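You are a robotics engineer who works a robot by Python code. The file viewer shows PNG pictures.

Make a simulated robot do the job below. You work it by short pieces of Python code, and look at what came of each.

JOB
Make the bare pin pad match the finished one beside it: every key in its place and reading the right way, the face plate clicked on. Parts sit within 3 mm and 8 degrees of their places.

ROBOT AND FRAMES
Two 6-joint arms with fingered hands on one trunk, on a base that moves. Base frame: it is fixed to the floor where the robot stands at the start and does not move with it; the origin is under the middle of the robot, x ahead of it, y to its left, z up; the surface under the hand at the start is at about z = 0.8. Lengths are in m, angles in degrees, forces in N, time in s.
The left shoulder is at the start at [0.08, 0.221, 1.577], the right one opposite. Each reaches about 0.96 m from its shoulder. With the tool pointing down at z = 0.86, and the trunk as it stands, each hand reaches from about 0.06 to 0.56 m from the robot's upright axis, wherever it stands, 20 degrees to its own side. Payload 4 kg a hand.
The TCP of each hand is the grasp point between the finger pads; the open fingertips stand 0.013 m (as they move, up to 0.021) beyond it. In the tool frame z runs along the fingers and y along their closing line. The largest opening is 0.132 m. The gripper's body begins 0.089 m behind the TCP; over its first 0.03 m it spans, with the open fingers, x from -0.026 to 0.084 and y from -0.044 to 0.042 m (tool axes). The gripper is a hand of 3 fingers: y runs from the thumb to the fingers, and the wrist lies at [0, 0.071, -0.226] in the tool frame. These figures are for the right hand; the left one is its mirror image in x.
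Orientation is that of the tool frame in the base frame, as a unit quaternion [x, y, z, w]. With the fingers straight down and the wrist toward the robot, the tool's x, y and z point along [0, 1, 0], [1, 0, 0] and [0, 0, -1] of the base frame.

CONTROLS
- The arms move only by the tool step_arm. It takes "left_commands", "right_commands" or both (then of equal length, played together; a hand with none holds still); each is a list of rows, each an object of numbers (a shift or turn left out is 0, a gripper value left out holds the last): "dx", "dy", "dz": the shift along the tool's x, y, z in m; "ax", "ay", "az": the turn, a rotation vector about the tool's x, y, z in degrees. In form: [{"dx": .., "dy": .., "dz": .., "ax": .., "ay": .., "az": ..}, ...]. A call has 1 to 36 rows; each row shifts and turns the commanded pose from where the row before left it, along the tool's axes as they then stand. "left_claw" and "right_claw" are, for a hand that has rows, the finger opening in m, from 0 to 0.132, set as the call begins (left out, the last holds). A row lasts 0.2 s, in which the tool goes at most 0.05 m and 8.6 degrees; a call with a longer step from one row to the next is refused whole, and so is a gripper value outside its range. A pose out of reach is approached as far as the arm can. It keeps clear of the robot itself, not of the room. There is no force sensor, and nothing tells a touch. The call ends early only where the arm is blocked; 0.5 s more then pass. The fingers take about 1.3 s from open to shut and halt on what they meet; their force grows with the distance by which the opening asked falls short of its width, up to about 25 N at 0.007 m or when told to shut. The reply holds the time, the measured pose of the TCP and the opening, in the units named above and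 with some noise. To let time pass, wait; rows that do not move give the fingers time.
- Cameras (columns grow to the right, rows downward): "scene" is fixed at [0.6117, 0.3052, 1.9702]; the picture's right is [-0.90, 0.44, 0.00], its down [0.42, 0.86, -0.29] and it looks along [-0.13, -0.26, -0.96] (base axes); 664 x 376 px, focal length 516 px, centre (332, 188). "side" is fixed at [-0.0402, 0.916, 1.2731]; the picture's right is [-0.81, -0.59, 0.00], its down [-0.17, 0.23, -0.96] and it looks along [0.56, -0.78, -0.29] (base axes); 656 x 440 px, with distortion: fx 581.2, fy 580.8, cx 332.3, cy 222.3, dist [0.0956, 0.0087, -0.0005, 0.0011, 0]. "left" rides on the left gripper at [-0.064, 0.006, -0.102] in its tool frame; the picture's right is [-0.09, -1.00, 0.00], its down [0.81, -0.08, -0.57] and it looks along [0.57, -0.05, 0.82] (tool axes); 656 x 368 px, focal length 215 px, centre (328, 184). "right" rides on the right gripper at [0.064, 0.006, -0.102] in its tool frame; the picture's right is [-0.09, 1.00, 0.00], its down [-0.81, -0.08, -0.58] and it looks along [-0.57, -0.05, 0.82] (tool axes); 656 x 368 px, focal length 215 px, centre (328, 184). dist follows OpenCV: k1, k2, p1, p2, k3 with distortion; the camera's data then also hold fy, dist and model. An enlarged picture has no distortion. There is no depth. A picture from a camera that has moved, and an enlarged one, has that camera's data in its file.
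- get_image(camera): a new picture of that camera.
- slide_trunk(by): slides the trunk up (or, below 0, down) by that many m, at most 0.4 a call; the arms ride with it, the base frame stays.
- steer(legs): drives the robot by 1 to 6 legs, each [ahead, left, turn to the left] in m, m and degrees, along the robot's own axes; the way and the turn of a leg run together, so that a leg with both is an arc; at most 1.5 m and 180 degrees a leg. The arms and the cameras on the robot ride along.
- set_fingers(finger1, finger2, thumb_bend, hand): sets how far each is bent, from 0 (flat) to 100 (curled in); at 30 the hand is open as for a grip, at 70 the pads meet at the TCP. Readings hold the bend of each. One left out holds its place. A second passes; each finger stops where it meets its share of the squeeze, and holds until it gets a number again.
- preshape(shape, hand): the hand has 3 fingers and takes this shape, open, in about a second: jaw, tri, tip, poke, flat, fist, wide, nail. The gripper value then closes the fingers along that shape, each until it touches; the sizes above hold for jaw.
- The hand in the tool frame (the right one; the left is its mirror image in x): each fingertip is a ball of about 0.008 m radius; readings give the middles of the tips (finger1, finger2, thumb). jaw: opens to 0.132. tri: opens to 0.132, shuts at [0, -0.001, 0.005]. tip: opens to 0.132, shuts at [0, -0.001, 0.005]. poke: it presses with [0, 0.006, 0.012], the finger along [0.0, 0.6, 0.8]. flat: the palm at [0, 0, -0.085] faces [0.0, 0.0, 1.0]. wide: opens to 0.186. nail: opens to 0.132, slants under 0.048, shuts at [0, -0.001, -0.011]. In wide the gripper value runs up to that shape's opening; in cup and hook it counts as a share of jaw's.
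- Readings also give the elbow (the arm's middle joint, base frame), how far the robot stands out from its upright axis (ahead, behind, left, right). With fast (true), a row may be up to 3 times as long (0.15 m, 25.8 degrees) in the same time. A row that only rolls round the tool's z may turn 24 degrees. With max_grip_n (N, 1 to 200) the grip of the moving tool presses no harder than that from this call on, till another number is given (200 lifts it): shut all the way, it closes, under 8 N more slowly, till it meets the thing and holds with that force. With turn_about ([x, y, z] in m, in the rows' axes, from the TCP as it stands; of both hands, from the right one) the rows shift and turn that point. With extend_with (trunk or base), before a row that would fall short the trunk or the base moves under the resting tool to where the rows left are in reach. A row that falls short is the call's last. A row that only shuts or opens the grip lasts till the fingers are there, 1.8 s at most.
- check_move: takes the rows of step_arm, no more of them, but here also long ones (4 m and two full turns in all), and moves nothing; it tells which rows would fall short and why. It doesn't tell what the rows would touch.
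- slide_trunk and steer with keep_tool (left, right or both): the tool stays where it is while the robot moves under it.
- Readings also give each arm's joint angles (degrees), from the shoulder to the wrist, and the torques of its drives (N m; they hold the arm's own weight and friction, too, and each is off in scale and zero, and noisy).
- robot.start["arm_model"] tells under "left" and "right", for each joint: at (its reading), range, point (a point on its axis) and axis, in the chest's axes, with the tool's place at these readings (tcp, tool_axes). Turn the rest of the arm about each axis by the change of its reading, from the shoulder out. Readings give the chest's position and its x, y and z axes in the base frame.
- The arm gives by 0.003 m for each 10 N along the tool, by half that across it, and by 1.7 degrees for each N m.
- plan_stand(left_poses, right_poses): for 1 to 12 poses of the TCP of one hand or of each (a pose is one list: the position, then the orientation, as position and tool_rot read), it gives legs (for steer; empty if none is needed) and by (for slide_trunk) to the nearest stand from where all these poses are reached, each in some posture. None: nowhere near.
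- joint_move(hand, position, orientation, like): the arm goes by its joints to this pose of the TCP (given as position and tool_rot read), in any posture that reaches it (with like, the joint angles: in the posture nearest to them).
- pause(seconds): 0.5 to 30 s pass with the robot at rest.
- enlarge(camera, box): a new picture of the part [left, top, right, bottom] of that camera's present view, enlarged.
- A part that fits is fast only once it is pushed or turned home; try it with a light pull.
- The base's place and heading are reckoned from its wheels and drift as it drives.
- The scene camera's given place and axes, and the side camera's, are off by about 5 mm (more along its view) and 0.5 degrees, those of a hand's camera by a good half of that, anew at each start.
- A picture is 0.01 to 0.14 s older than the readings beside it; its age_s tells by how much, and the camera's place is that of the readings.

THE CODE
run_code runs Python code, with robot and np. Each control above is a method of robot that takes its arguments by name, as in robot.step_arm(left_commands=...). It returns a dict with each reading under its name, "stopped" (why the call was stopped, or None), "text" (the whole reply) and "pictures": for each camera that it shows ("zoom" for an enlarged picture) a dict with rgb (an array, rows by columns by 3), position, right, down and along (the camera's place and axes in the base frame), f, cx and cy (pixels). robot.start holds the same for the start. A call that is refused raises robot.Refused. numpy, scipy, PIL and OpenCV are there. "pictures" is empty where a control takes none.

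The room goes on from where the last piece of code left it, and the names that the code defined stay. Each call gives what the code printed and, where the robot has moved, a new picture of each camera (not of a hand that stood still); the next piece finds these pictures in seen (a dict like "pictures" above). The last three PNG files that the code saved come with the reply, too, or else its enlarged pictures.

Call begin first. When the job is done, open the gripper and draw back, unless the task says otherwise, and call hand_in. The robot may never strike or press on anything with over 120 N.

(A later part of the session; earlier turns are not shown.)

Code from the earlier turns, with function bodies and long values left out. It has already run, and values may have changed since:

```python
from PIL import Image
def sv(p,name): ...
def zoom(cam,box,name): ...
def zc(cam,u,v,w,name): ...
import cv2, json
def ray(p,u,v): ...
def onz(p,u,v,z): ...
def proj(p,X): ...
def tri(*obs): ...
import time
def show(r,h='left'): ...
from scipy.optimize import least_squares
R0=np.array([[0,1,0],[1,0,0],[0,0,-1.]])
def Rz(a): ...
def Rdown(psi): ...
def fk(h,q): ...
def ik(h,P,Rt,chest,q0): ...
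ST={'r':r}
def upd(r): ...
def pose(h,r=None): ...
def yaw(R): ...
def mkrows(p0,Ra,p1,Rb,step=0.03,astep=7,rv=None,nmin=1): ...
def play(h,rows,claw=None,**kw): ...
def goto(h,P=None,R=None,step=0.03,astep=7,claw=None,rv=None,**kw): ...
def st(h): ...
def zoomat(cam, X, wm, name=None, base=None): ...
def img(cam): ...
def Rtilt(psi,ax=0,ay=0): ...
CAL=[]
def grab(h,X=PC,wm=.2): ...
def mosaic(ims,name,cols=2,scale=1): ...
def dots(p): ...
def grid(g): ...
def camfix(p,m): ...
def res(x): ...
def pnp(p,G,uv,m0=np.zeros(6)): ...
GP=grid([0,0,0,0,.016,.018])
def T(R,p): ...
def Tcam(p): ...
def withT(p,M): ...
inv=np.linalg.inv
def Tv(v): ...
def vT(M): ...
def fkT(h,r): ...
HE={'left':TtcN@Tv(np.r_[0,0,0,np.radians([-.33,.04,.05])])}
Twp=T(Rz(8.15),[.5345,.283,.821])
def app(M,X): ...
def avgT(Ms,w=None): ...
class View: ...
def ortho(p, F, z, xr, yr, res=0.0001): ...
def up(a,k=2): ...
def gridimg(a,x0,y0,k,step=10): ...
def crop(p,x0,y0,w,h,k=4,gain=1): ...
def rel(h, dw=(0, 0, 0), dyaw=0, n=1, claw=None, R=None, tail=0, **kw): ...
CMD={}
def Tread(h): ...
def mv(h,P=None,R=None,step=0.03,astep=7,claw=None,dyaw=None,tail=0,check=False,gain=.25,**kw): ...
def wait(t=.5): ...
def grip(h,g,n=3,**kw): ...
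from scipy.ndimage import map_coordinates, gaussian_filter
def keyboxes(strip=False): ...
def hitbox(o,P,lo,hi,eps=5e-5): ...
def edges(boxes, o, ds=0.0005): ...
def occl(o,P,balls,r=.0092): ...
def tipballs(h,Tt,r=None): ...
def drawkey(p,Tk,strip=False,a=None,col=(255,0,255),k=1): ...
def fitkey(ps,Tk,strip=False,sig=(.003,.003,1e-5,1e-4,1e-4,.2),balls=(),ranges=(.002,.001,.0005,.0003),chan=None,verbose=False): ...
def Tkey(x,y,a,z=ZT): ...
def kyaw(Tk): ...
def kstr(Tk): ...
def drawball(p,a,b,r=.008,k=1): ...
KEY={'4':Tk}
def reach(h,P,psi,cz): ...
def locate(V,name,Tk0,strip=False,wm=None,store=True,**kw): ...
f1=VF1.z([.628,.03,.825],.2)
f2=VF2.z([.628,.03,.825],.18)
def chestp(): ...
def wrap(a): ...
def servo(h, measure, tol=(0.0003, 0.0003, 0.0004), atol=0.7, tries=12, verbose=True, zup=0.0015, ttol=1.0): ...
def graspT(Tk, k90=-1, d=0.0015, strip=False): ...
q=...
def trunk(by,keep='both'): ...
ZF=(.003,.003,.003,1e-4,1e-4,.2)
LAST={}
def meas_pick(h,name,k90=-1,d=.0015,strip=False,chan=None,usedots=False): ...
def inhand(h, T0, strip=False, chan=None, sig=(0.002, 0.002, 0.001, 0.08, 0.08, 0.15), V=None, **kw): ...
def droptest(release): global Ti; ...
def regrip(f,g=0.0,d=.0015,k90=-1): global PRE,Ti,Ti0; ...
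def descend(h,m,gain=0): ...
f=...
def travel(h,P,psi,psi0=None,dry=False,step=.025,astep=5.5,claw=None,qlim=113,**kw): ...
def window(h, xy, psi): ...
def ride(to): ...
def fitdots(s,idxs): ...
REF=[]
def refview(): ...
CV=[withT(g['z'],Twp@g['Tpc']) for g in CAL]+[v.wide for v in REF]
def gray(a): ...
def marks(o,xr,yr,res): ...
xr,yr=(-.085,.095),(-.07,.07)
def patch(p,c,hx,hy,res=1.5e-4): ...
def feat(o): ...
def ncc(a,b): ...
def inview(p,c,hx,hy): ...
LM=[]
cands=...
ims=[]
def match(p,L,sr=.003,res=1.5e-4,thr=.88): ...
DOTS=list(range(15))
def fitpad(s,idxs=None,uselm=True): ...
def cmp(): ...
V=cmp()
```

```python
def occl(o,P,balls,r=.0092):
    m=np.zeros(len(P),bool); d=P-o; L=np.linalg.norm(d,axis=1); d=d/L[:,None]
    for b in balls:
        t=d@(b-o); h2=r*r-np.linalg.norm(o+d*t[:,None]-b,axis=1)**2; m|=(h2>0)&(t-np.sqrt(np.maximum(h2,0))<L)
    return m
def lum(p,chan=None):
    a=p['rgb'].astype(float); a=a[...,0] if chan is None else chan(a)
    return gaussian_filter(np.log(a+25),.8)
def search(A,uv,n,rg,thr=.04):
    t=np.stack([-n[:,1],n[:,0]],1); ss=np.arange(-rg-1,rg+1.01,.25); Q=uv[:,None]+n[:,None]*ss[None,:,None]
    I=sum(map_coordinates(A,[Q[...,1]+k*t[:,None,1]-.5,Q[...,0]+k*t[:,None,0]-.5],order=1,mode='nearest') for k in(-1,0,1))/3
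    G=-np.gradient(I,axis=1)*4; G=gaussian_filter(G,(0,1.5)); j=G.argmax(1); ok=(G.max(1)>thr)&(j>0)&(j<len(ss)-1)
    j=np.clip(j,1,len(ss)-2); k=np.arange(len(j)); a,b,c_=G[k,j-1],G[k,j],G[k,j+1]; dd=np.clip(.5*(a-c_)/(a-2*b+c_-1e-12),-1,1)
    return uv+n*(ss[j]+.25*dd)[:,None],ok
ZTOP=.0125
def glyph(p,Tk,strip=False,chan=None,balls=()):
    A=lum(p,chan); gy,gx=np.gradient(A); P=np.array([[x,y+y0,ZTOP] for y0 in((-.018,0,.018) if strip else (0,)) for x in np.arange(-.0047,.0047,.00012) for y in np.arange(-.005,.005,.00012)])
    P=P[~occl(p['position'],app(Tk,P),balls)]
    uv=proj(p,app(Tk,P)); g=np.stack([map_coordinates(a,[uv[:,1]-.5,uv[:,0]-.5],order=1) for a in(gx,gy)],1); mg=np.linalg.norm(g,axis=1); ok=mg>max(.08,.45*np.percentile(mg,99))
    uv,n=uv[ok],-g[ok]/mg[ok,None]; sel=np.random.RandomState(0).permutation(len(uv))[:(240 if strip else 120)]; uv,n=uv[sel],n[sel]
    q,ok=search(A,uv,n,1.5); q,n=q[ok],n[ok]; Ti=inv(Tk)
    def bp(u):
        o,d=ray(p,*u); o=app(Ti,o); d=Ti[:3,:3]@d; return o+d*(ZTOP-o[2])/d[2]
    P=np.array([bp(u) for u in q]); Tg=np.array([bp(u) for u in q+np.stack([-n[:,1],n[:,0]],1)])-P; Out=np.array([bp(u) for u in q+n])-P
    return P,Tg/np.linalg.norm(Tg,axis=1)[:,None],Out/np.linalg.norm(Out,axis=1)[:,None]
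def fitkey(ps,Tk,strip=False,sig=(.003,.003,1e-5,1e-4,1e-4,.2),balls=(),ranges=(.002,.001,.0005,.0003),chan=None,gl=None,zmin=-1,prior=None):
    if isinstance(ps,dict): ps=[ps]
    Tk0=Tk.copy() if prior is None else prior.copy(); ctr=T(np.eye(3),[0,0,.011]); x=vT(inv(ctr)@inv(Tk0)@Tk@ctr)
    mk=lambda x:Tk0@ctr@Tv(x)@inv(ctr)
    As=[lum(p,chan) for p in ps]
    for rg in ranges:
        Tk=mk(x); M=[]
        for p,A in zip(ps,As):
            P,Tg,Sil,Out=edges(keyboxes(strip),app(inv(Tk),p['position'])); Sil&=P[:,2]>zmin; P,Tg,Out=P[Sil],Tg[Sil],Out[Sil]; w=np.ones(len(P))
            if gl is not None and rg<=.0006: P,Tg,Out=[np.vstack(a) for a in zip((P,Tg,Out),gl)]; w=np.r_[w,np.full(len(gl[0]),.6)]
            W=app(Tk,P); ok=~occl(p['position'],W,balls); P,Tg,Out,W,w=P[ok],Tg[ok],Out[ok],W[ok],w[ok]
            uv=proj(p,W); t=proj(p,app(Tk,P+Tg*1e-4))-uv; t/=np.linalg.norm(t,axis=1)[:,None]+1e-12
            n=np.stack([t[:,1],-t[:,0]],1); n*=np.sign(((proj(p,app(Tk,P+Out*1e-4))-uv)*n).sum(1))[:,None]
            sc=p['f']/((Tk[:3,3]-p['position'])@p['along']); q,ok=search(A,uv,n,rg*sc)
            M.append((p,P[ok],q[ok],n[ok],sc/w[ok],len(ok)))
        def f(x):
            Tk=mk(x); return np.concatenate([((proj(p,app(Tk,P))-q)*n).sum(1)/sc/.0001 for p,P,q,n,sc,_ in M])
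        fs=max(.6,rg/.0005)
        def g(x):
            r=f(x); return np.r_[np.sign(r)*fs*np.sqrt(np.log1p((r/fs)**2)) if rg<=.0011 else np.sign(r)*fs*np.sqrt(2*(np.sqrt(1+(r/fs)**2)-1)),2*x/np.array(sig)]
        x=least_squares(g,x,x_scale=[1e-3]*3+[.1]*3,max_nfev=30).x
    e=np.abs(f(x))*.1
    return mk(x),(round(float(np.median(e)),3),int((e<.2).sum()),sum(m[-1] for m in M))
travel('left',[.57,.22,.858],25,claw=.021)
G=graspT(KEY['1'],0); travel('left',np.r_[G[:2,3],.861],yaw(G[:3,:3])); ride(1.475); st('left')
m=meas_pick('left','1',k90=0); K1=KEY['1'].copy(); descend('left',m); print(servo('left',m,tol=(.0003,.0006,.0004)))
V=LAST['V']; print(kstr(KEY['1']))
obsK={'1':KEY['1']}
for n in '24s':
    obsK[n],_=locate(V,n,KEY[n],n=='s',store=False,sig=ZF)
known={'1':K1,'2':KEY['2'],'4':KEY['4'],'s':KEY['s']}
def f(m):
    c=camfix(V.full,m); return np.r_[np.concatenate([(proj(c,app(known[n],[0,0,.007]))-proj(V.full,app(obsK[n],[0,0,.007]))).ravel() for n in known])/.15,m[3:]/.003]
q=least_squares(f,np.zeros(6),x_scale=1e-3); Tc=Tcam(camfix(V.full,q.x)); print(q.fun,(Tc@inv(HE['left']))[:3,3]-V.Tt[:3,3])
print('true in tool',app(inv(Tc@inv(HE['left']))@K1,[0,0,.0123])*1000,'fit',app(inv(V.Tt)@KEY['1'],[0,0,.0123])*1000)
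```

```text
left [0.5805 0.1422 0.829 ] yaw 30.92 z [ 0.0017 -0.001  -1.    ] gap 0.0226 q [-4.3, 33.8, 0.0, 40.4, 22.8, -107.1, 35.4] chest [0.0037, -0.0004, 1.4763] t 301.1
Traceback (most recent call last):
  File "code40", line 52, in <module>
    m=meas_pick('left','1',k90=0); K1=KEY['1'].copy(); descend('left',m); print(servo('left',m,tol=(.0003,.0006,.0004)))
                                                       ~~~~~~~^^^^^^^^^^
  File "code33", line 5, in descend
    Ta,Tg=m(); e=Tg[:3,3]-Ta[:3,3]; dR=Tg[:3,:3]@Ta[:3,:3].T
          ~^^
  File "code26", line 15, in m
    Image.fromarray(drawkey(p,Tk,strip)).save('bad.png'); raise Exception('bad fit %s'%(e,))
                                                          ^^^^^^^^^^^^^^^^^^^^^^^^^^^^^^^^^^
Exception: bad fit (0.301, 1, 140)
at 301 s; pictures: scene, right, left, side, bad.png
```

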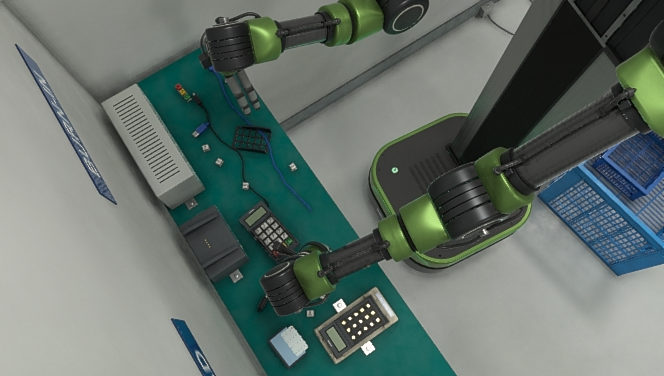

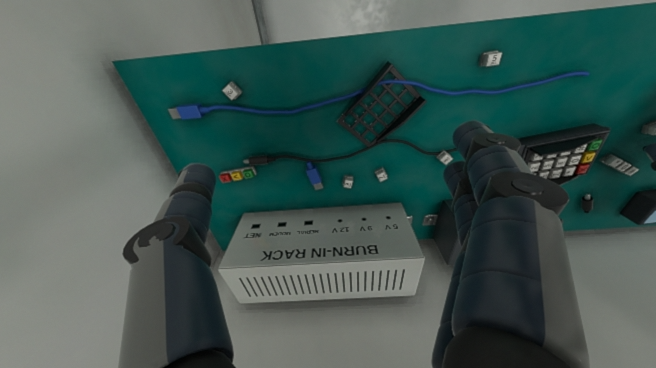

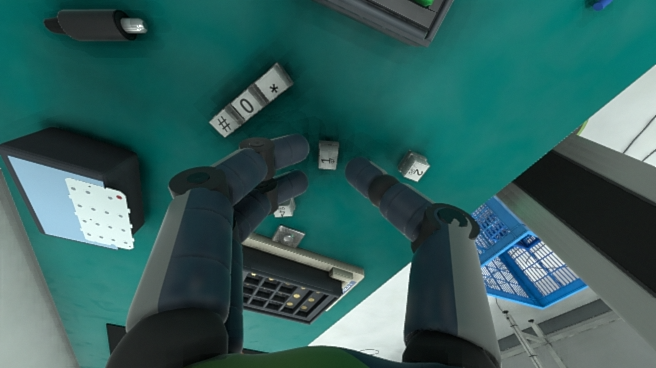

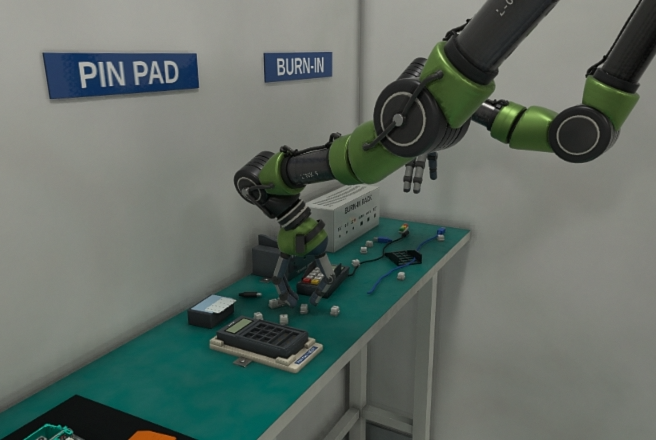

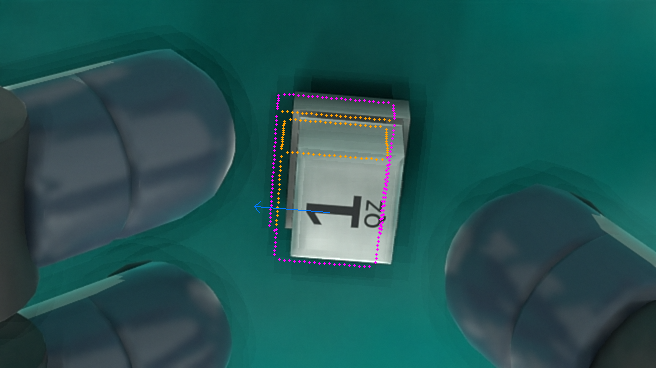

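```python
import scipy.optimize as _so
def least_squares(f,x0,**kw):
    x0=np.array(x0,float)
    if 'bounds' in kw: return _so.least_squares(f,x0,**kw)
    s=_so.least_squares(lambda d:f(x0+d),np.zeros(len(x0)),**kw); s.x=s.x+x0; return s
descend('left',m); print(servo('left',m,tol=(.0003,.0006,.0004)))
V=LAST['V']; print(kstr(KEY['1']))
obsK={'1':KEY['1']}
for n in '24s':
    obsK[n],_=locate(V,n,KEY[n],n=='s',store=False,sig=ZF)
known={'1':K1,'2':KEY['2'],'4':KEY['4'],'s':KEY['s']}
def f(m):
    c=camfix(V.full,m); return np.r_[np.concatenate([(proj(c,app(known[n],[0,0,.007]))-proj(V.full,app(obsK[n],[0,0,.007]))).ravel() for n in known])/.15,m[3:]/.003]
q=least_squares(f,np.zeros(6),x_scale=1e-3); Tc=Tcam(camfix(V.full,q.x)); print(q.fun,(Tc@inv(HE['left']))[:3,3]-V.Tt[:3,3])
print('true in tool',app(inv(Tc@inv(HE['left']))@K1,[0,0,.0123])*1000,'fit',app(inv(V.Tt)@KEY['1'],[0,0,.0123])*1000)
```

```text
servo 0 [ 0.85  0.78 -0.25] [0.03 0.01 0.02]
  servo 1 [-0.09 -1.03 -0.48] [0.01 0.04 0.01]
  servo 2 [-0.05 -0.98 -0.13] [0.01 0.03 0.01]
  servo 3 [ 0.2  -0.11 -0.56] [-0.02 -0.04  0.02]
  servo 4 [-0.04 -0.13 -0.16] [-0.02 -0.03  0.01]
True
[578.36 142.49 799.28] yaw 31.2 tilt [-0. -0.]
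2 [527.09 115.23 799.16] yaw -166.1 tilt [ 0. -0.] (0.01, 104, 132)
4 [581.83 197.48 800.11] yaw 131.7 tilt [-0.  0.] (0.005, 34, 80)
s [633.35 141.35 799.19] yaw 160.4 tilt [0. 0.] (0.021, 262, 270)
[-0.4963  0.7108 -3.3048  2.981   8.759   0.9101 -3.129  -3.6682  1.1066  2.691  -0.3858] [0.0022 0.0007 0.0007]
true in tool [-0.0527  1.2243  2.7982] fit [0.0933 1.204  3.1414]
at 309 s; pictures: scene, left, side, 832_zoom.png, 833_zoom.png, 834_zoom.png
```

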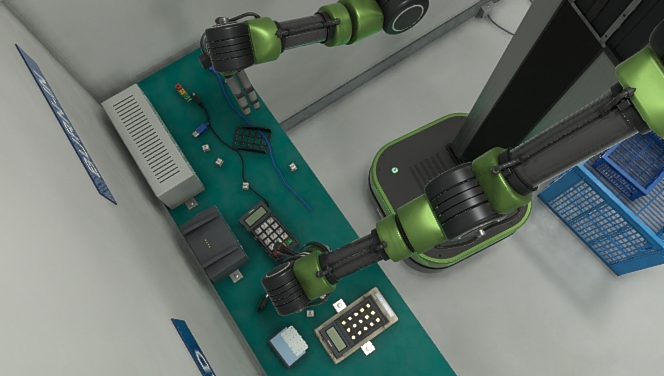

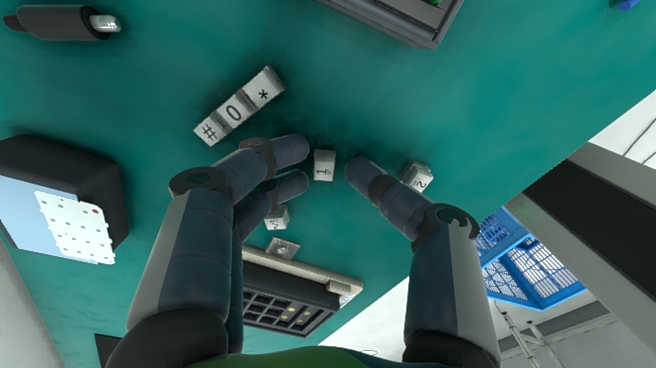

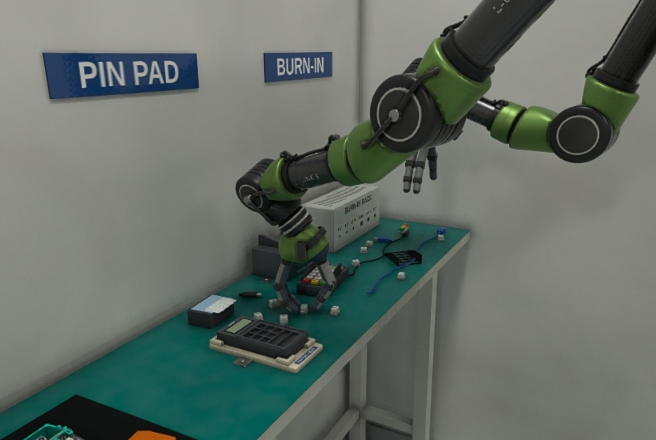

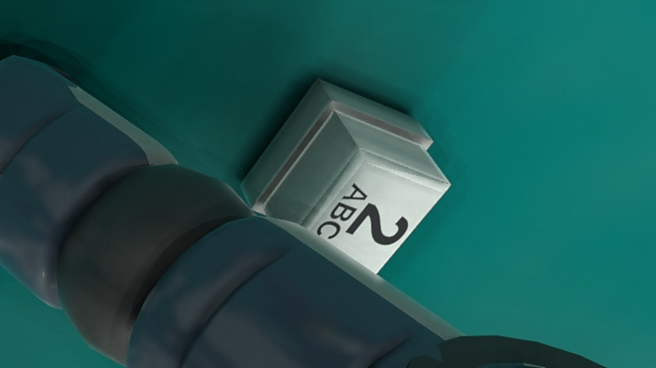

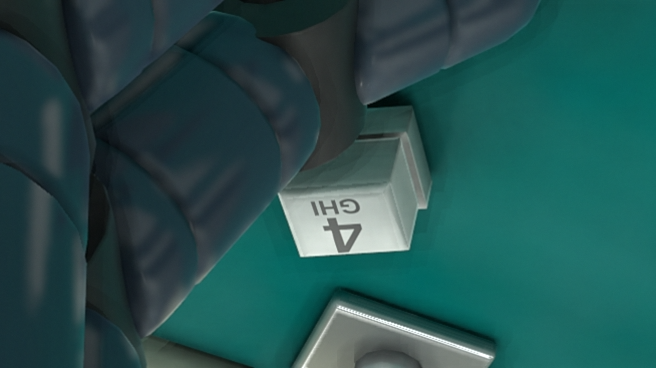

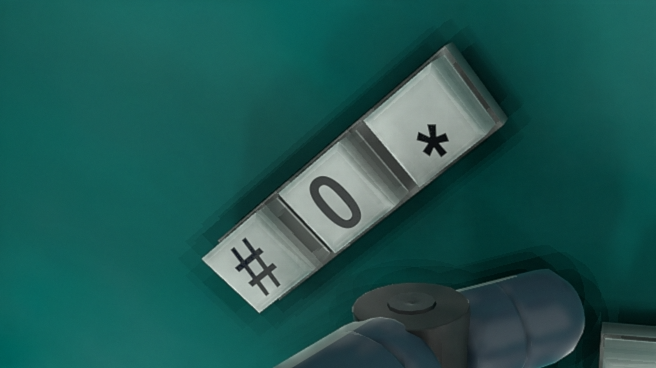

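```python
HOLD={}
def inhand(h,T0,strip=False,chan=None,sig=(.002,.002,.0003,.06,.06,.15),V=None,gl=None,prior=None,quiet=False,**kw):
    V=V or View(h,False); p=V.z(app(V.Tt@T0,[0,0,.007]),.085 if strip else .05)
    Tk,e=fitkey(p,V.Tt@T0,strip,sig=sig,balls=tipballs(h,V.Tt),chan=chan,gl=gl,prior=None if prior is None else V.Tt@prior,**kw)
    Ti=inv(V.Tt)@Tk; LAST.update(V=V,p=p,Tk=Tk,e=e,strip=strip)
    top=app(Ti,[0,0,.0123]); Rr=R0@Ti[:3,:3]
    if not quiet: print('in hand: top',np.round(top*1000,2),'bot',np.round(Ti[:3,3]*1000,2),'yaw %.1f'%np.degrees(np.arctan2(Rr[1,0],Rr[0,0])),'tilt',np.round(np.degrees(Ti[:2,2]),1),e,'gap',ST['r'][h+'_finger_gap'])
    a=drawkey(p,Tk,strip)
    if gl is not None:
        for u,v in proj(p,app(Tk,gl[0])): a[int(np.clip(v,0,a.shape[0]-1)),int(np.clip(u,0,a.shape[1]-1))]=(0,255,0)
    return Ti,a
def close(h,name,strip=False,f=1.5,g=0.,chan=None,lift=.004):
    V=LAST['V']; Ti0=inv(V.Tt)@LAST['Tk']; gl=glyph(LAST['p'],LAST['Tk'],strip,chan,tipballs(h,V.Tt))
    print('pre: top',np.round(app(Ti0,[0,0,.0123])*1000,2))
    r=grip(h,g,6,max_grip_n=f)
    mv(h,CMD[h][:3,3]+[0,0,lift],step=.002); wait(); print(ST['r'][h+'_fingertips'])
    Ti,a=inhand(h,Ti0,strip,chan,gl=gl,prior=Ti0)
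    HOLD[h]=dict(name=name,Ti=Ti,Ti0=Ti0,gl=gl,strip=strip,chan=chan); return a
def recheck(h,V=None,**kw):
    H=HOLD[h]; Ti,a=inhand(h,H['Ti'],H['strip'],H['chan'],gl=H['gl'],prior=H['Ti0'],V=V,**kw); return Ti,a
m()
a=close('left','1')
mv('left',CMD['left'][:3,3]+[0,0,.01],step=.004); wait(); Ti,b=recheck('left')
mosaic([up(a[40:330,170:500]),up(b[40:330,170:500])],'m.png')
```

```text
pre: top [0.1  1.2  3.16]
[[-0.0118, 0.0086, 0.0049], [0.0121, 0.0111, 0.0049], [0.0006, -0.0136, 0.0048]]
in hand: top [ 0.52 -0.82  3.13] bot [ 0.64 -0.98 15.43] yaw 0.1 tilt [-0.6  0.8] (0.006, 167, 173) gap 0.0085
in hand: top [ 0.55 -0.8   3.19] bot [ 0.7  -1.7  15.46] yaw 2.5 tilt [-0.7  4.2] (0.015, 169, 183) gap 0.0085
at 314 s; pictures: scene, left, side, m.png
```

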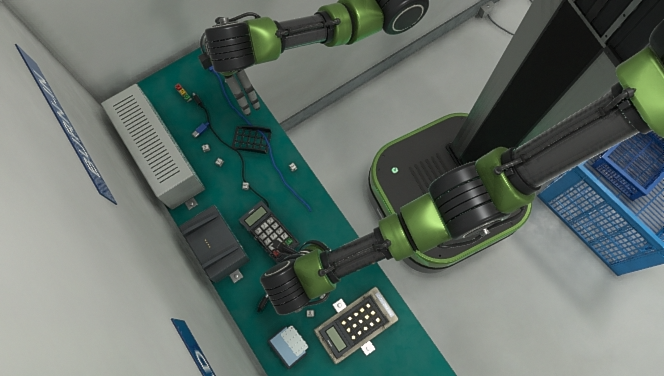

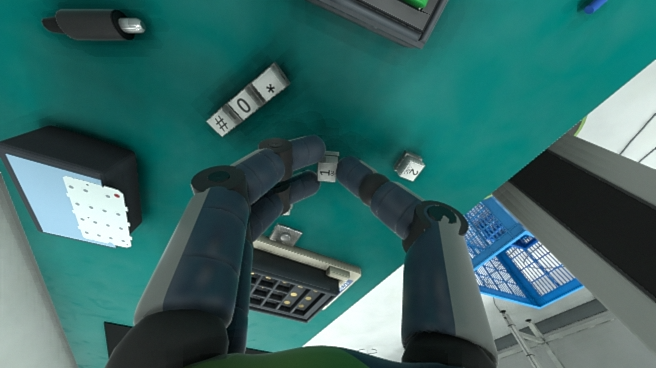

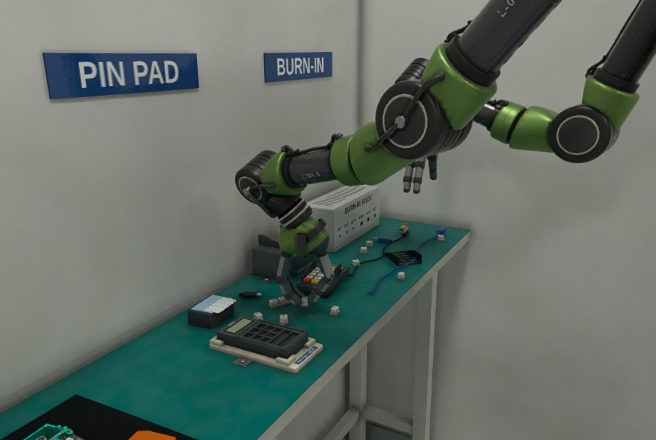

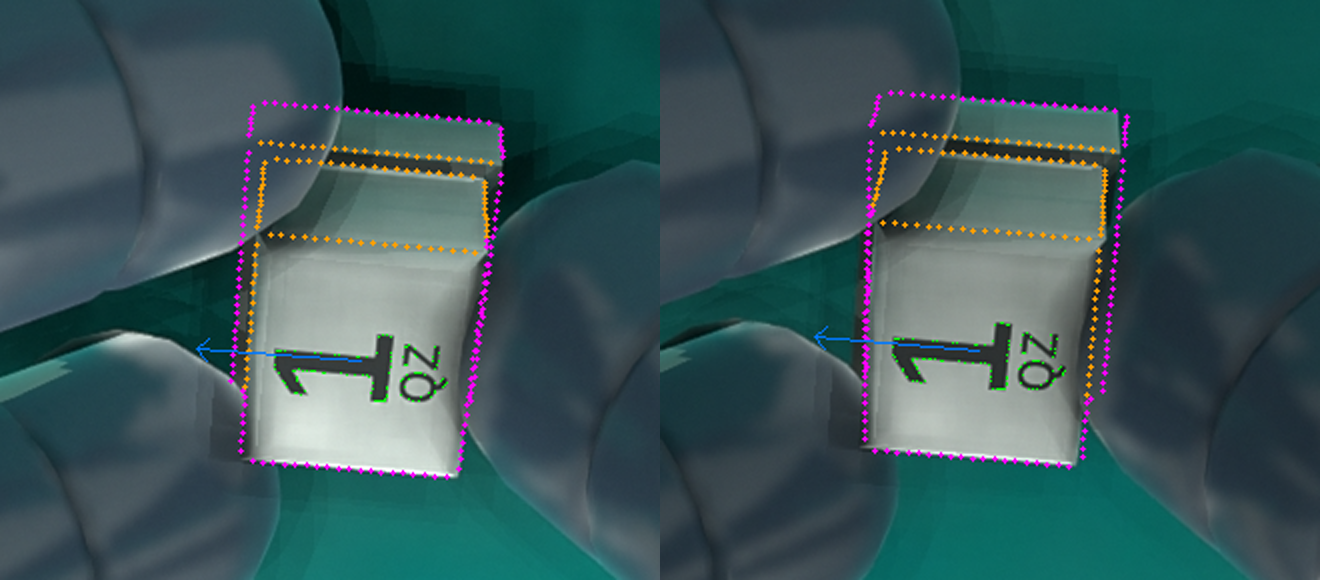

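```python
_edges=edges
def edges(boxes,o,ds=.0003): return _edges(boxes,o,ds if len(boxes)==2 else .0005)
def inhand(h,T0,strip=False,chan=None,sig=(.002,.002,.0003,.08,.06,.15),V=None,gl=None,prior=None,quiet=False,coarse=True,zmin=-1):
    V=V or View(h,False); p=V.z(app(V.Tt@T0,[0,0,.007]),.085 if strip else .05); B=tipballs(h,V.Tt)
    pr=V.Tt@(T0 if prior is None else prior); Tk=V.Tt@T0
    if coarse:
        Tk,e=fitkey(p,Tk,strip,sig=(.003,.003,.0001,.005,.005,.15),balls=B,chan=chan,gl=gl,ranges=(.0025,.0012,.0006,.0006,.0003),zmin=.011)
    ctr=T(np.eye(3),[0,0,.0125]); best=None; ax=np.cross(np.cross(Tk[:3,3]-p['position'],[0,0,1.]),Tk[:3,3]-p['position']); ax=Tk[:3,:3].T@ax/np.linalg.norm(ax)
    for t in ((0,-3,3,-6,6) if coarse else (0,)):
        T1,e=fitkey(p,Tk@ctr@Tv(np.r_[0,0,0,np.radians(t)*ax])@inv(ctr),strip,sig=sig,balls=B,chan=chan,gl=gl,prior=pr,ranges=(.0005,.0003,.0002),zmin=zmin)
        sc=e[1]/e[2]-e[0]*2
        if best is None or sc>best[0]: best=(sc,T1,e)
    _,Tk,e=best
    Ti=inv(V.Tt)@Tk; LAST.update(V=V,p=p,Tk=Tk,e=e,strip=strip)
    top=app(Ti,[0,0,.0123]); Rr=R0@Ti[:3,:3]
    if not quiet: print('in hand: top',np.round(top*1000,2),'bot',np.round(Ti[:3,3]*1000,2),'yaw %.1f'%np.degrees(np.arctan2(Rr[1,0],Rr[0,0])),'tilt',np.round(np.degrees(Ti[:2,2]),1),e,'gap',ST['r'][h+'_finger_gap'])
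    a=drawkey(p,Tk,strip)
    if gl is not None:
        for u,v in proj(p,app(Tk,gl[0])): a[int(np.clip(v,0,a.shape[0]-1)),int(np.clip(u,0,a.shape[1]-1))]=(0,255,0)
    return Ti,a
def drawkey(p,Tk,strip=False,a=None,col=(255,0,255),k=1):
    a=up(p['rgb'],k) if a is None else a
    P,_,Sil,_=_edges(keyboxes(strip),app(inv(Tk),p['position']),.0008)
    for (u,v),s_ in zip(proj(p,app(Tk,P))*k,Sil): cv2.circle(a,(int(u),int(v)),1,col if s_ else (255,160,0),-1)
    u=proj(p,app(Tk,[[0,0,.0125],[.008,0,.0125]]))*k; cv2.arrowedLine(a,tuple(map(int,u[0])),tuple(map(int,u[1])),(0,120,255),1)
    return a
t0=time.time(); Ti,a=recheck('left'); print(time.time()-t0)
H=HOLD['left']; Ti,b=inhand('left',H['Ti0'],gl=H['gl'])
H['Ti']=Ti
IDX={'1':0,'2':1,'3':2,'4':3,'5':4,'6':5,'7':6,'8':7,'9':8,'s':10,'c':13}
def placeT(name,Ti,hb,off=(0,0)):
    # tool pose (straight down) that puts the key's lower part over its well, its bottom hb above the well floor
    Rr=R0@Ti[:3,:3]; ky=np.degrees(np.arctan2(Rr[1,0],Rr[0,0])); R=Rdown(kyaw(Twp)-ky)
    c=app(Ti,[0,0,.003]); return T(R,app(Twp,GP[IDX[name]]+[off[0],off[1],hb+.003])-R@c)
ride(1.507); G=placeT('1',Ti,.017); print(G[:3,3],yaw(G[:3,:3]))
travel('left',G[:3,3],yaw(G[:3,:3])); wait(); st('left')
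V=View('left'); print(V.n,V.err,V.Tt[:3,3]-G[:3,3]); Ti,c_=recheck('left',V,coarse=False)
rim=V.z(app(Twp,[-.045,-.031,.007]),.05); rim2=V.z(app(Twp,[.045,-.031,.007]),.05)
mosaic([a,c_,rim['rgb']*1.5,np.clip(rim2['rgb']*1.5,0,255)],'m.png')
```

```text
in hand: top [ 0.5  -0.82  3.1 ] bot [ 0.63 -0.95 15.4 ] yaw -0.0 tilt [-0.6  0.6] (0.007, 203, 214) gap 0.0085
1.2412447929382324
in hand: top [ 0.5  -0.82  3.1 ] bot [ 0.63 -0.96 15.4 ] yaw -0.0 tilt [-0.6  0.7] (0.007, 201, 212) gap 0.0085
[0.5646 0.3049 0.8534] 8.168779890099554
left [0.5661 0.3032 0.8542] yaw 8.19 z [-0.0002  0.0028 -1.    ] gap 0.0085 q [9.5, 34.9, 0.0, 38.0, -1.1, -112.7, -1.3] chest [0.0038, -0.0002, 1.5056] t 317.7
(12, 8) 0.062 [0.0021 0.0007 0.0011]
in hand: top [ 0.53 -0.73  3.18] bot [ 0.68 -0.99 15.48] yaw 0.6 tilt [-0.7  1.2] (0.009, 193, 210) gap 0.0085
at 318 s; pictures: scene, right, left, side, m.png
```

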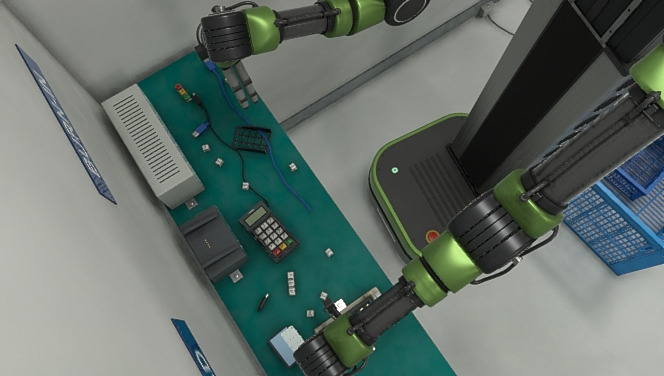

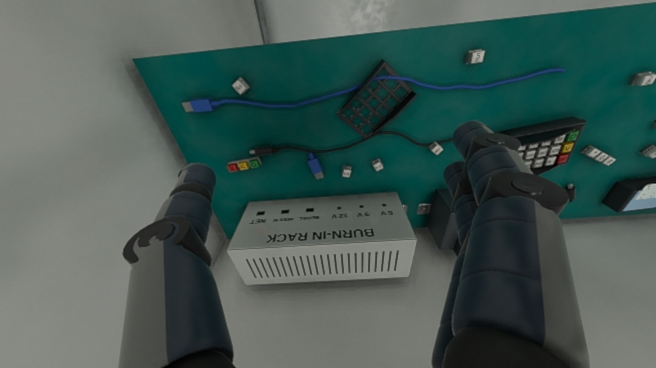

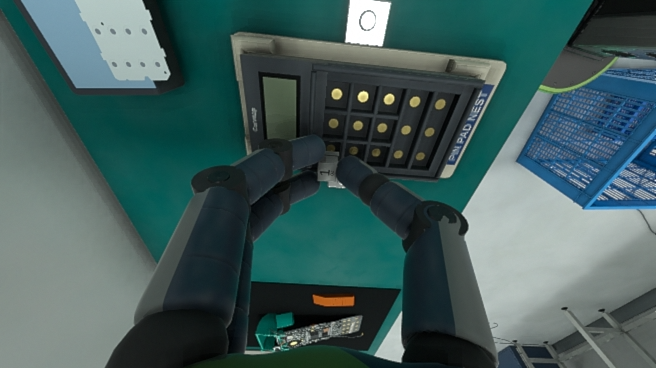

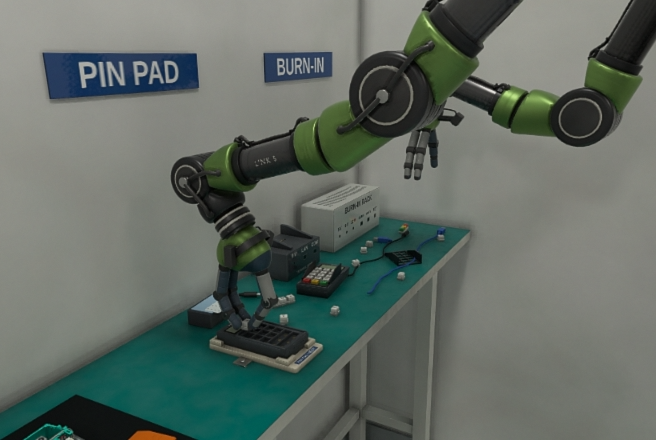

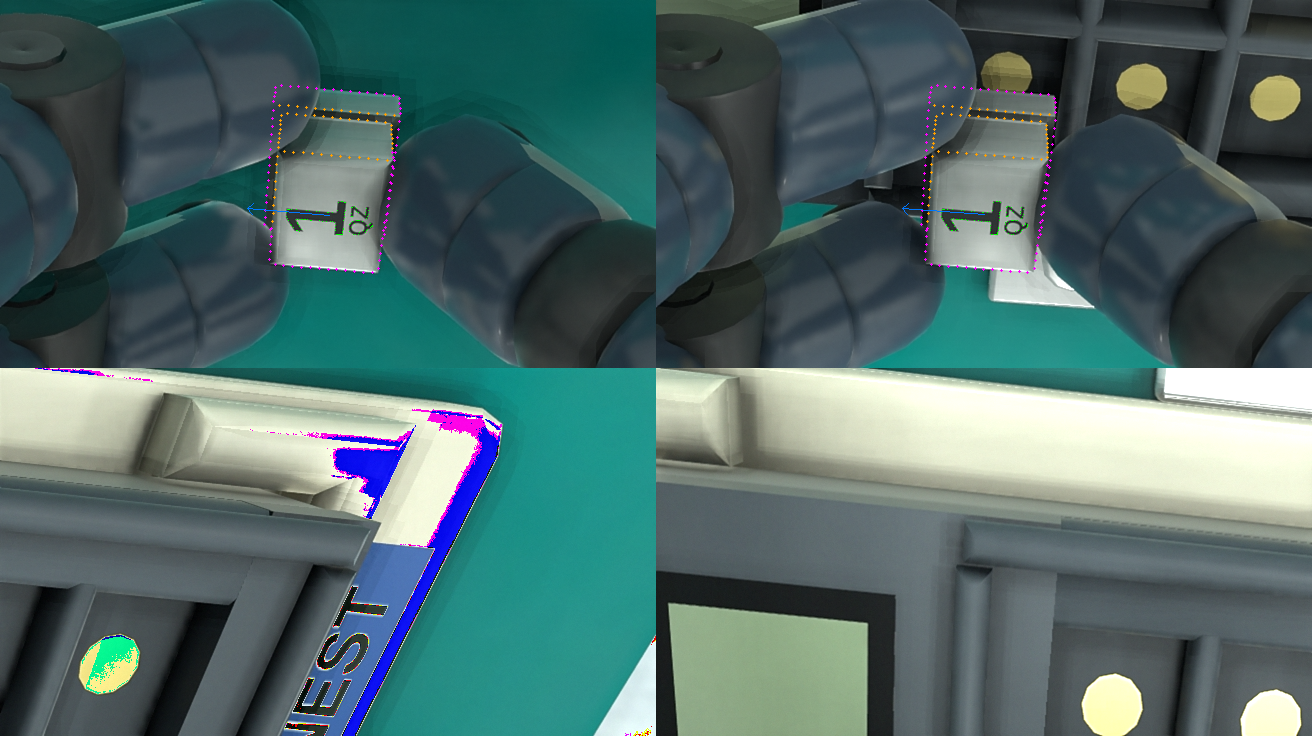

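```python
Pi=inv(Twp)
b1=app(Pi,onz(rim2,302,199,Twp[2,3]+.006)); b2=app(Pi,onz(rim2,336,202,Twp[2,3]+.006)); print(b1,b2)
for z in (.008,.009,.010,.011): print(z,app(Pi,onz(rim2,318,216,Twp[2,3]+z)))
Image.fromarray(crop(rim2,270,120,150,130,6,1.8)).save('z0.png')
def meas_place(h,hb,off=(0,0)):
    def m():
        V=View(h); LAST['V']=V; H=HOLD[h]
        if sum(V.n)<5 or V.err>.25: raise Exception('pad fit %s %s'%(V.n,V.err))
        return V.Tt,placeT(H['name'],H['Ti'],hb,off)
    return m
```

```text
[ 0.0475 -0.0298  0.006 ] [ 0.0444 -0.0298  0.006 ]
0.008 [ 0.0459 -0.0288  0.008 ]
0.009 [ 0.0458 -0.029   0.009 ]
0.01 [ 0.0458 -0.0291  0.01  ]
0.011 [ 0.0458 -0.0293  0.011 ]
at 318 s; pictures: z0.png
```

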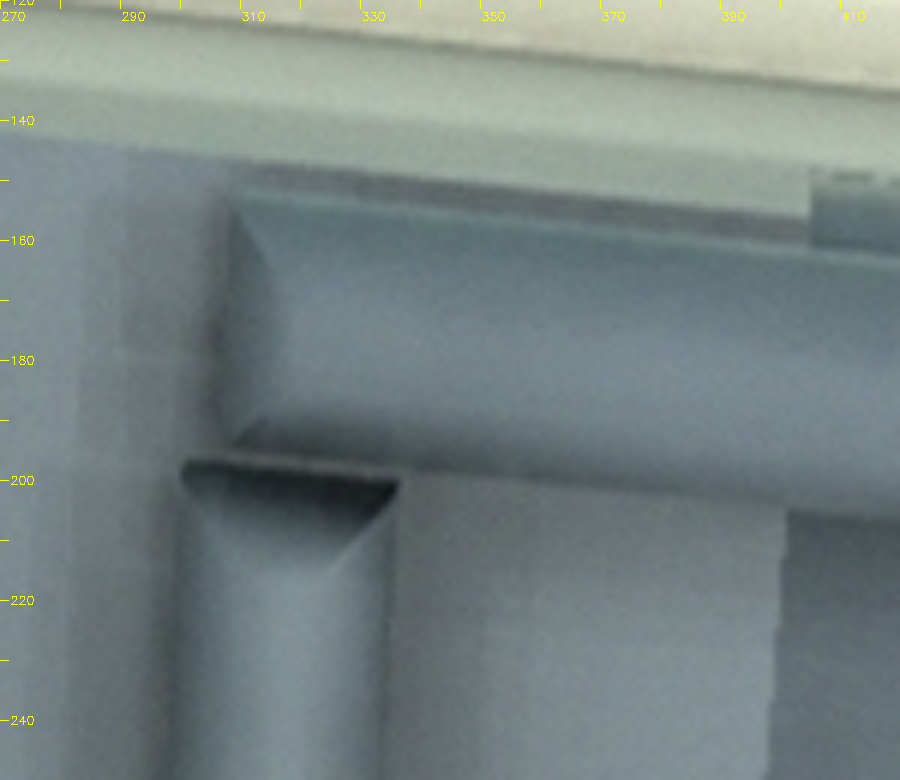

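```python
m=meas_place('left',.008,(-.0001,-.0002))
descend('left',m); ok=servo('left',m,tol=(.0002,.0002,.0007),tries=25); print(ok)
V=LAST['V']; Ti,a=recheck('left',V,coarse=False); print('key in pad',kstr(inv(Twp)@V.Tt@Ti))
ps,_=zoomat('side',app(Twp,GP[0]+[0,0,.012]),.08)
mosaic([a,ps['rgb']],'m.png')
```

```text
servo 0 [-1.42 -0.06  0.62] [-0.34  0.13 -0.04]
  servo 1 [0.23 0.3  0.09] [-0.28  0.14 -0.01]
  servo 2 [0.47 0.37 0.23] [-0.26  0.13 -0.05]
  servo 3 [0.54 0.4  0.02] [-0.25  0.15 -0.02]
  servo 4 [ 0.19 -0.1   0.27] [-0.2   0.11 -0.01]
True
in hand: top [ 0.47 -0.9   3.12] bot [ 0.95 -1.02 15.41] yaw 1.6 tilt [-2.2  0.5] (0.006, 190, 191) gap 0.0084
key in pad [31.94 17.97  8.26] yaw 1.6 tilt [ 0.7 -2. ]
at 325 s; pictures: scene, left, side, m.png
```

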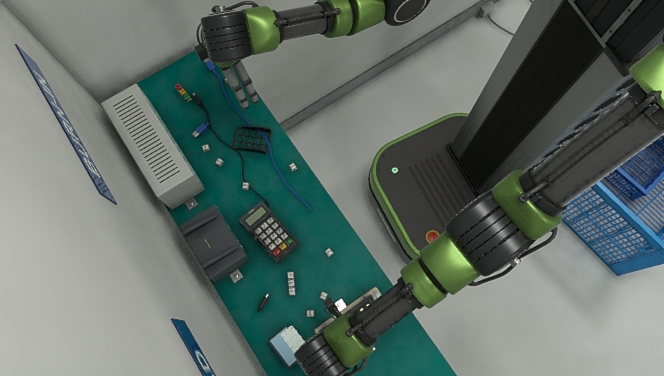

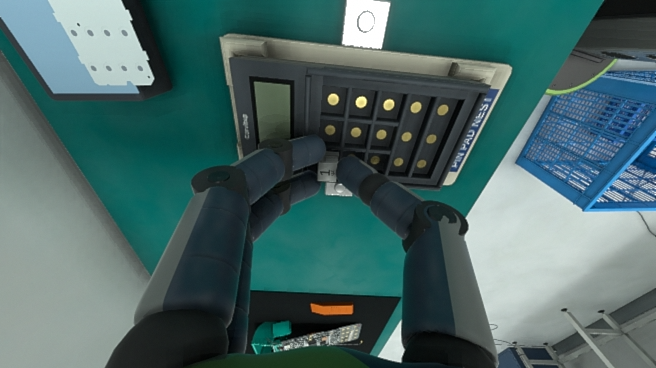

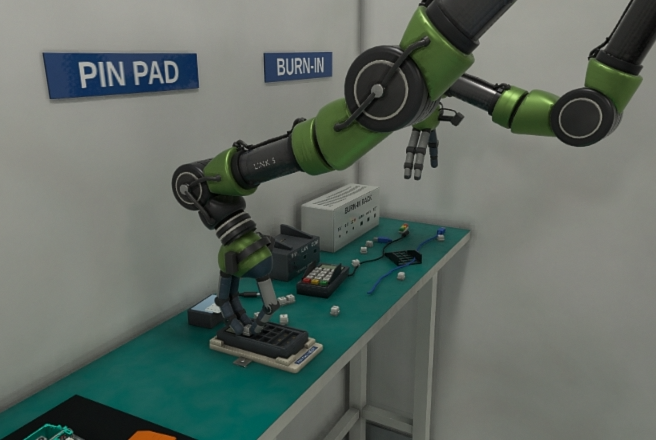

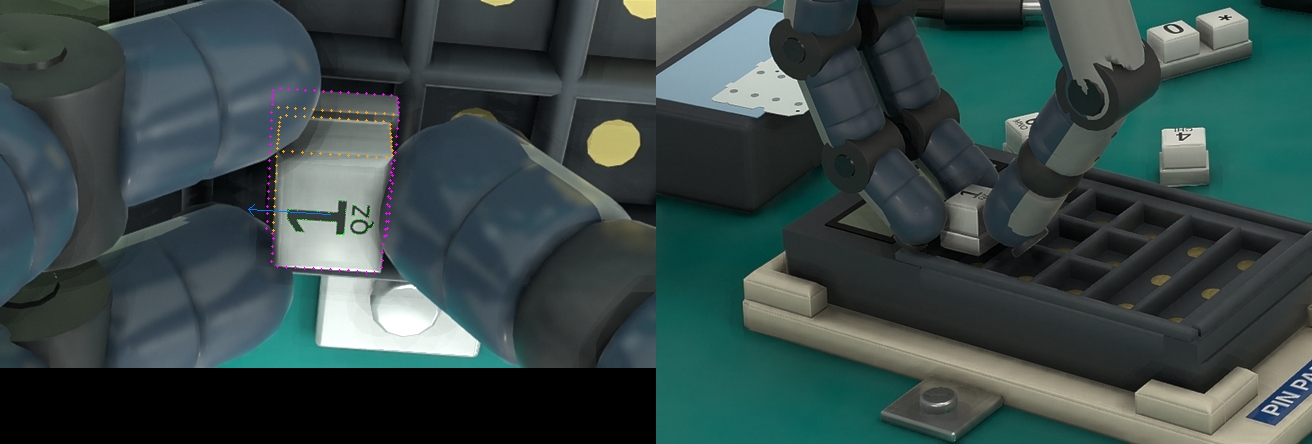

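```python
def seated(h,name,V=None,T0=None,H=None):
    H=H or HOLD[h]; V=V or View(h); T0=T(np.eye(3),GP[IDX[name]]) if T0 is None else T0
    Ti,a=inhand(h,inv(V.Tt)@Twp@T0,H['strip'],H['chan'],sig=(.002,.002,.002,.2,.2,.15),V=V,gl=H['gl'],quiet=True,zmin=.0065)
    Tk=inv(Twp)@V.Tt@Ti; print(name,'rel. to seat: top',np.round((app(Tk,[0,0,.0123])-GP[IDX[name]]-[0,0,.0123])*1000,2),'yaw %.1f'%kyaw(Tk),'tilt',np.round(np.degrees(Tk[:2,2]),1),LAST['e']); return Tk,a
grip('left',.016,3); wait()
Tk,a=seated('left','1')
ps,_=zoomat('side',app(Twp,GP[0]+[0,0,.012]),.08)
mosaic([a,ps['rgb']],'m.png')
```

```text
1 rel. to seat: top [-0.16 -0.38  1.66] yaw 0.3 tilt [-0.7  0.3] (0.009, 212, 212)
at 327 s; pictures: scene, left, side, m.png
```

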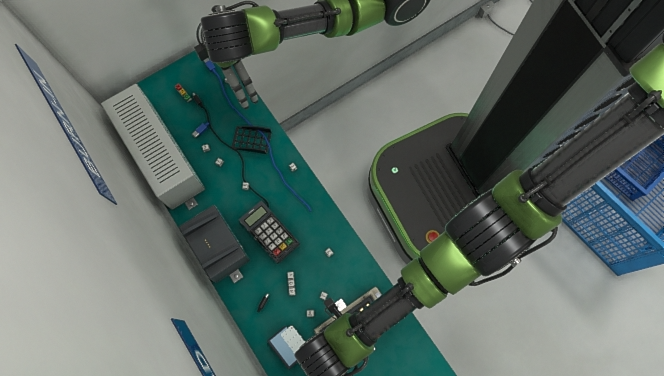

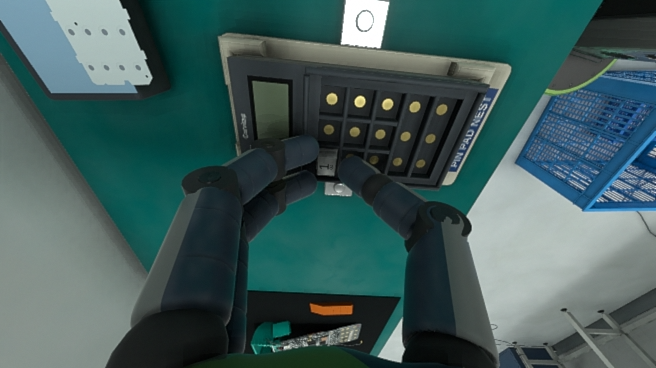

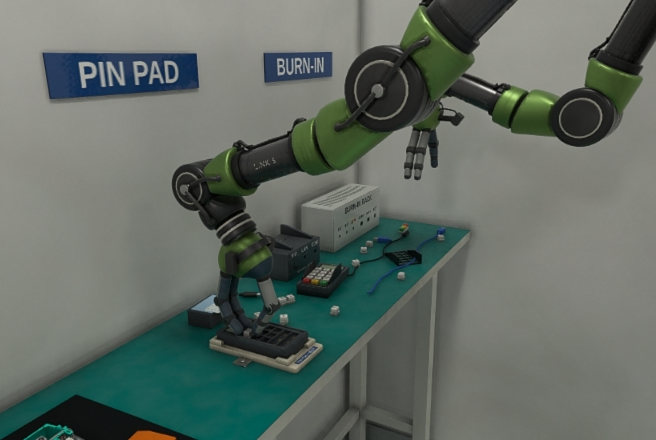

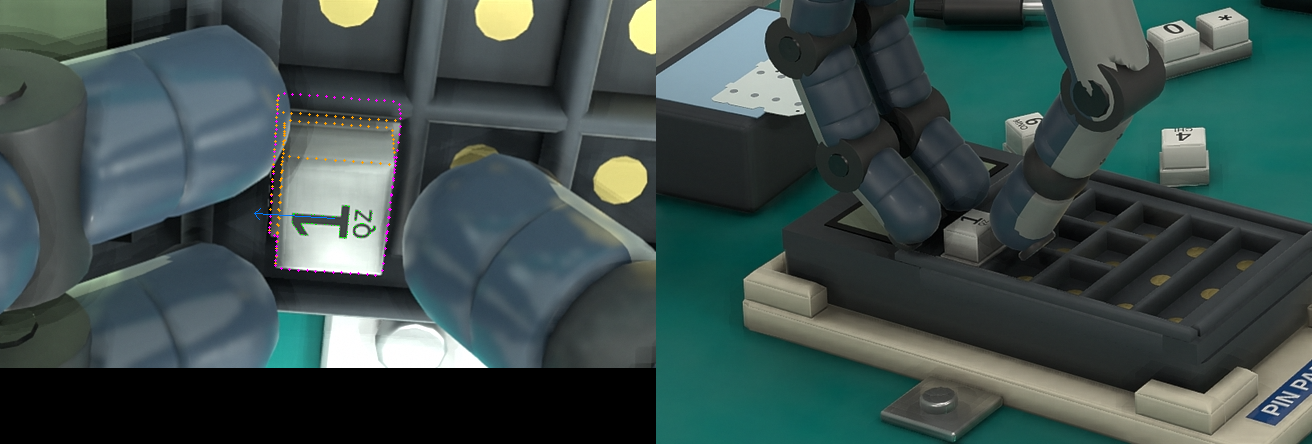

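```python
# finished pad: fit its pose from the two views, by LCD corners and key corners
Image.fromarray(np.vstack([gridimg(up(f1['rgb'],2),0,0,2),gridimg(up(f2['rgb'],2),0,0,2)])).save('z0.png')
for n,(u1,v1,u2,v2) in dict(lcd_r=(267,243,420,1392-736),lcd_l=(364,539,725,1430-736)).items():
    print(n,tri((f1,u1/2,v1/2),(f2,u2/2,v2/2)))
def sweep(pa,pb,c,hx,hy,zs):
    out=[]
    for z in zs:
        A=[feat(ortho(p,T(np.eye(3),[c[0],c[1],0]),z,(-hx,hx),(-hy,hy),1.5e-4).astype(np.float32)) for p in(pa,pb)]
        out.append(ncc(*A))
    i=int(np.argmax(out)); return round(zs[i],4),round(out[i],3)
zs=np.arange(.812,.835,.0002)
for n,(u,v) in dict(k1=(482,495),k3=(412,273),k5=(550,374),k0=(765,333),lt=(868,313),hash=(748,210)).items():
    print(n,sweep(f1,f2,onz(f1,u/2,v/2,.8265),.004,.004,zs))
for n,(u,v) in dict(lcdr=(267,243),lcdl=(364,539),logo=(172,428)).items():
    print(n,sweep(f1,f2,onz(f1,u/2,v/2,.8195),.003,.003,zs))
```

```text
lcd_r (array([ 0.6162, -0.029 ,  0.8217]), [0.0003, 0.0003])
lcd_l (array([ 0.6651, -0.0173,  0.8177]), [0.0003, 0.0003])
k1 (np.float64(0.825), 0.59)
k3 (np.float64(0.829), 0.495)
k5 (np.float64(0.8286), 0.509)
k0 (np.float64(0.8262), 0.628)
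lt (np.float64(0.8278), 0.774)
hash (np.float64(0.8242), 0.418)
lcdr (np.float64(0.8214), 0.658)
lcdl (np.float64(0.8196), 0.681)
logo (np.float64(0.8208), 0.0)
at 327 s; pictures: z0.png
```

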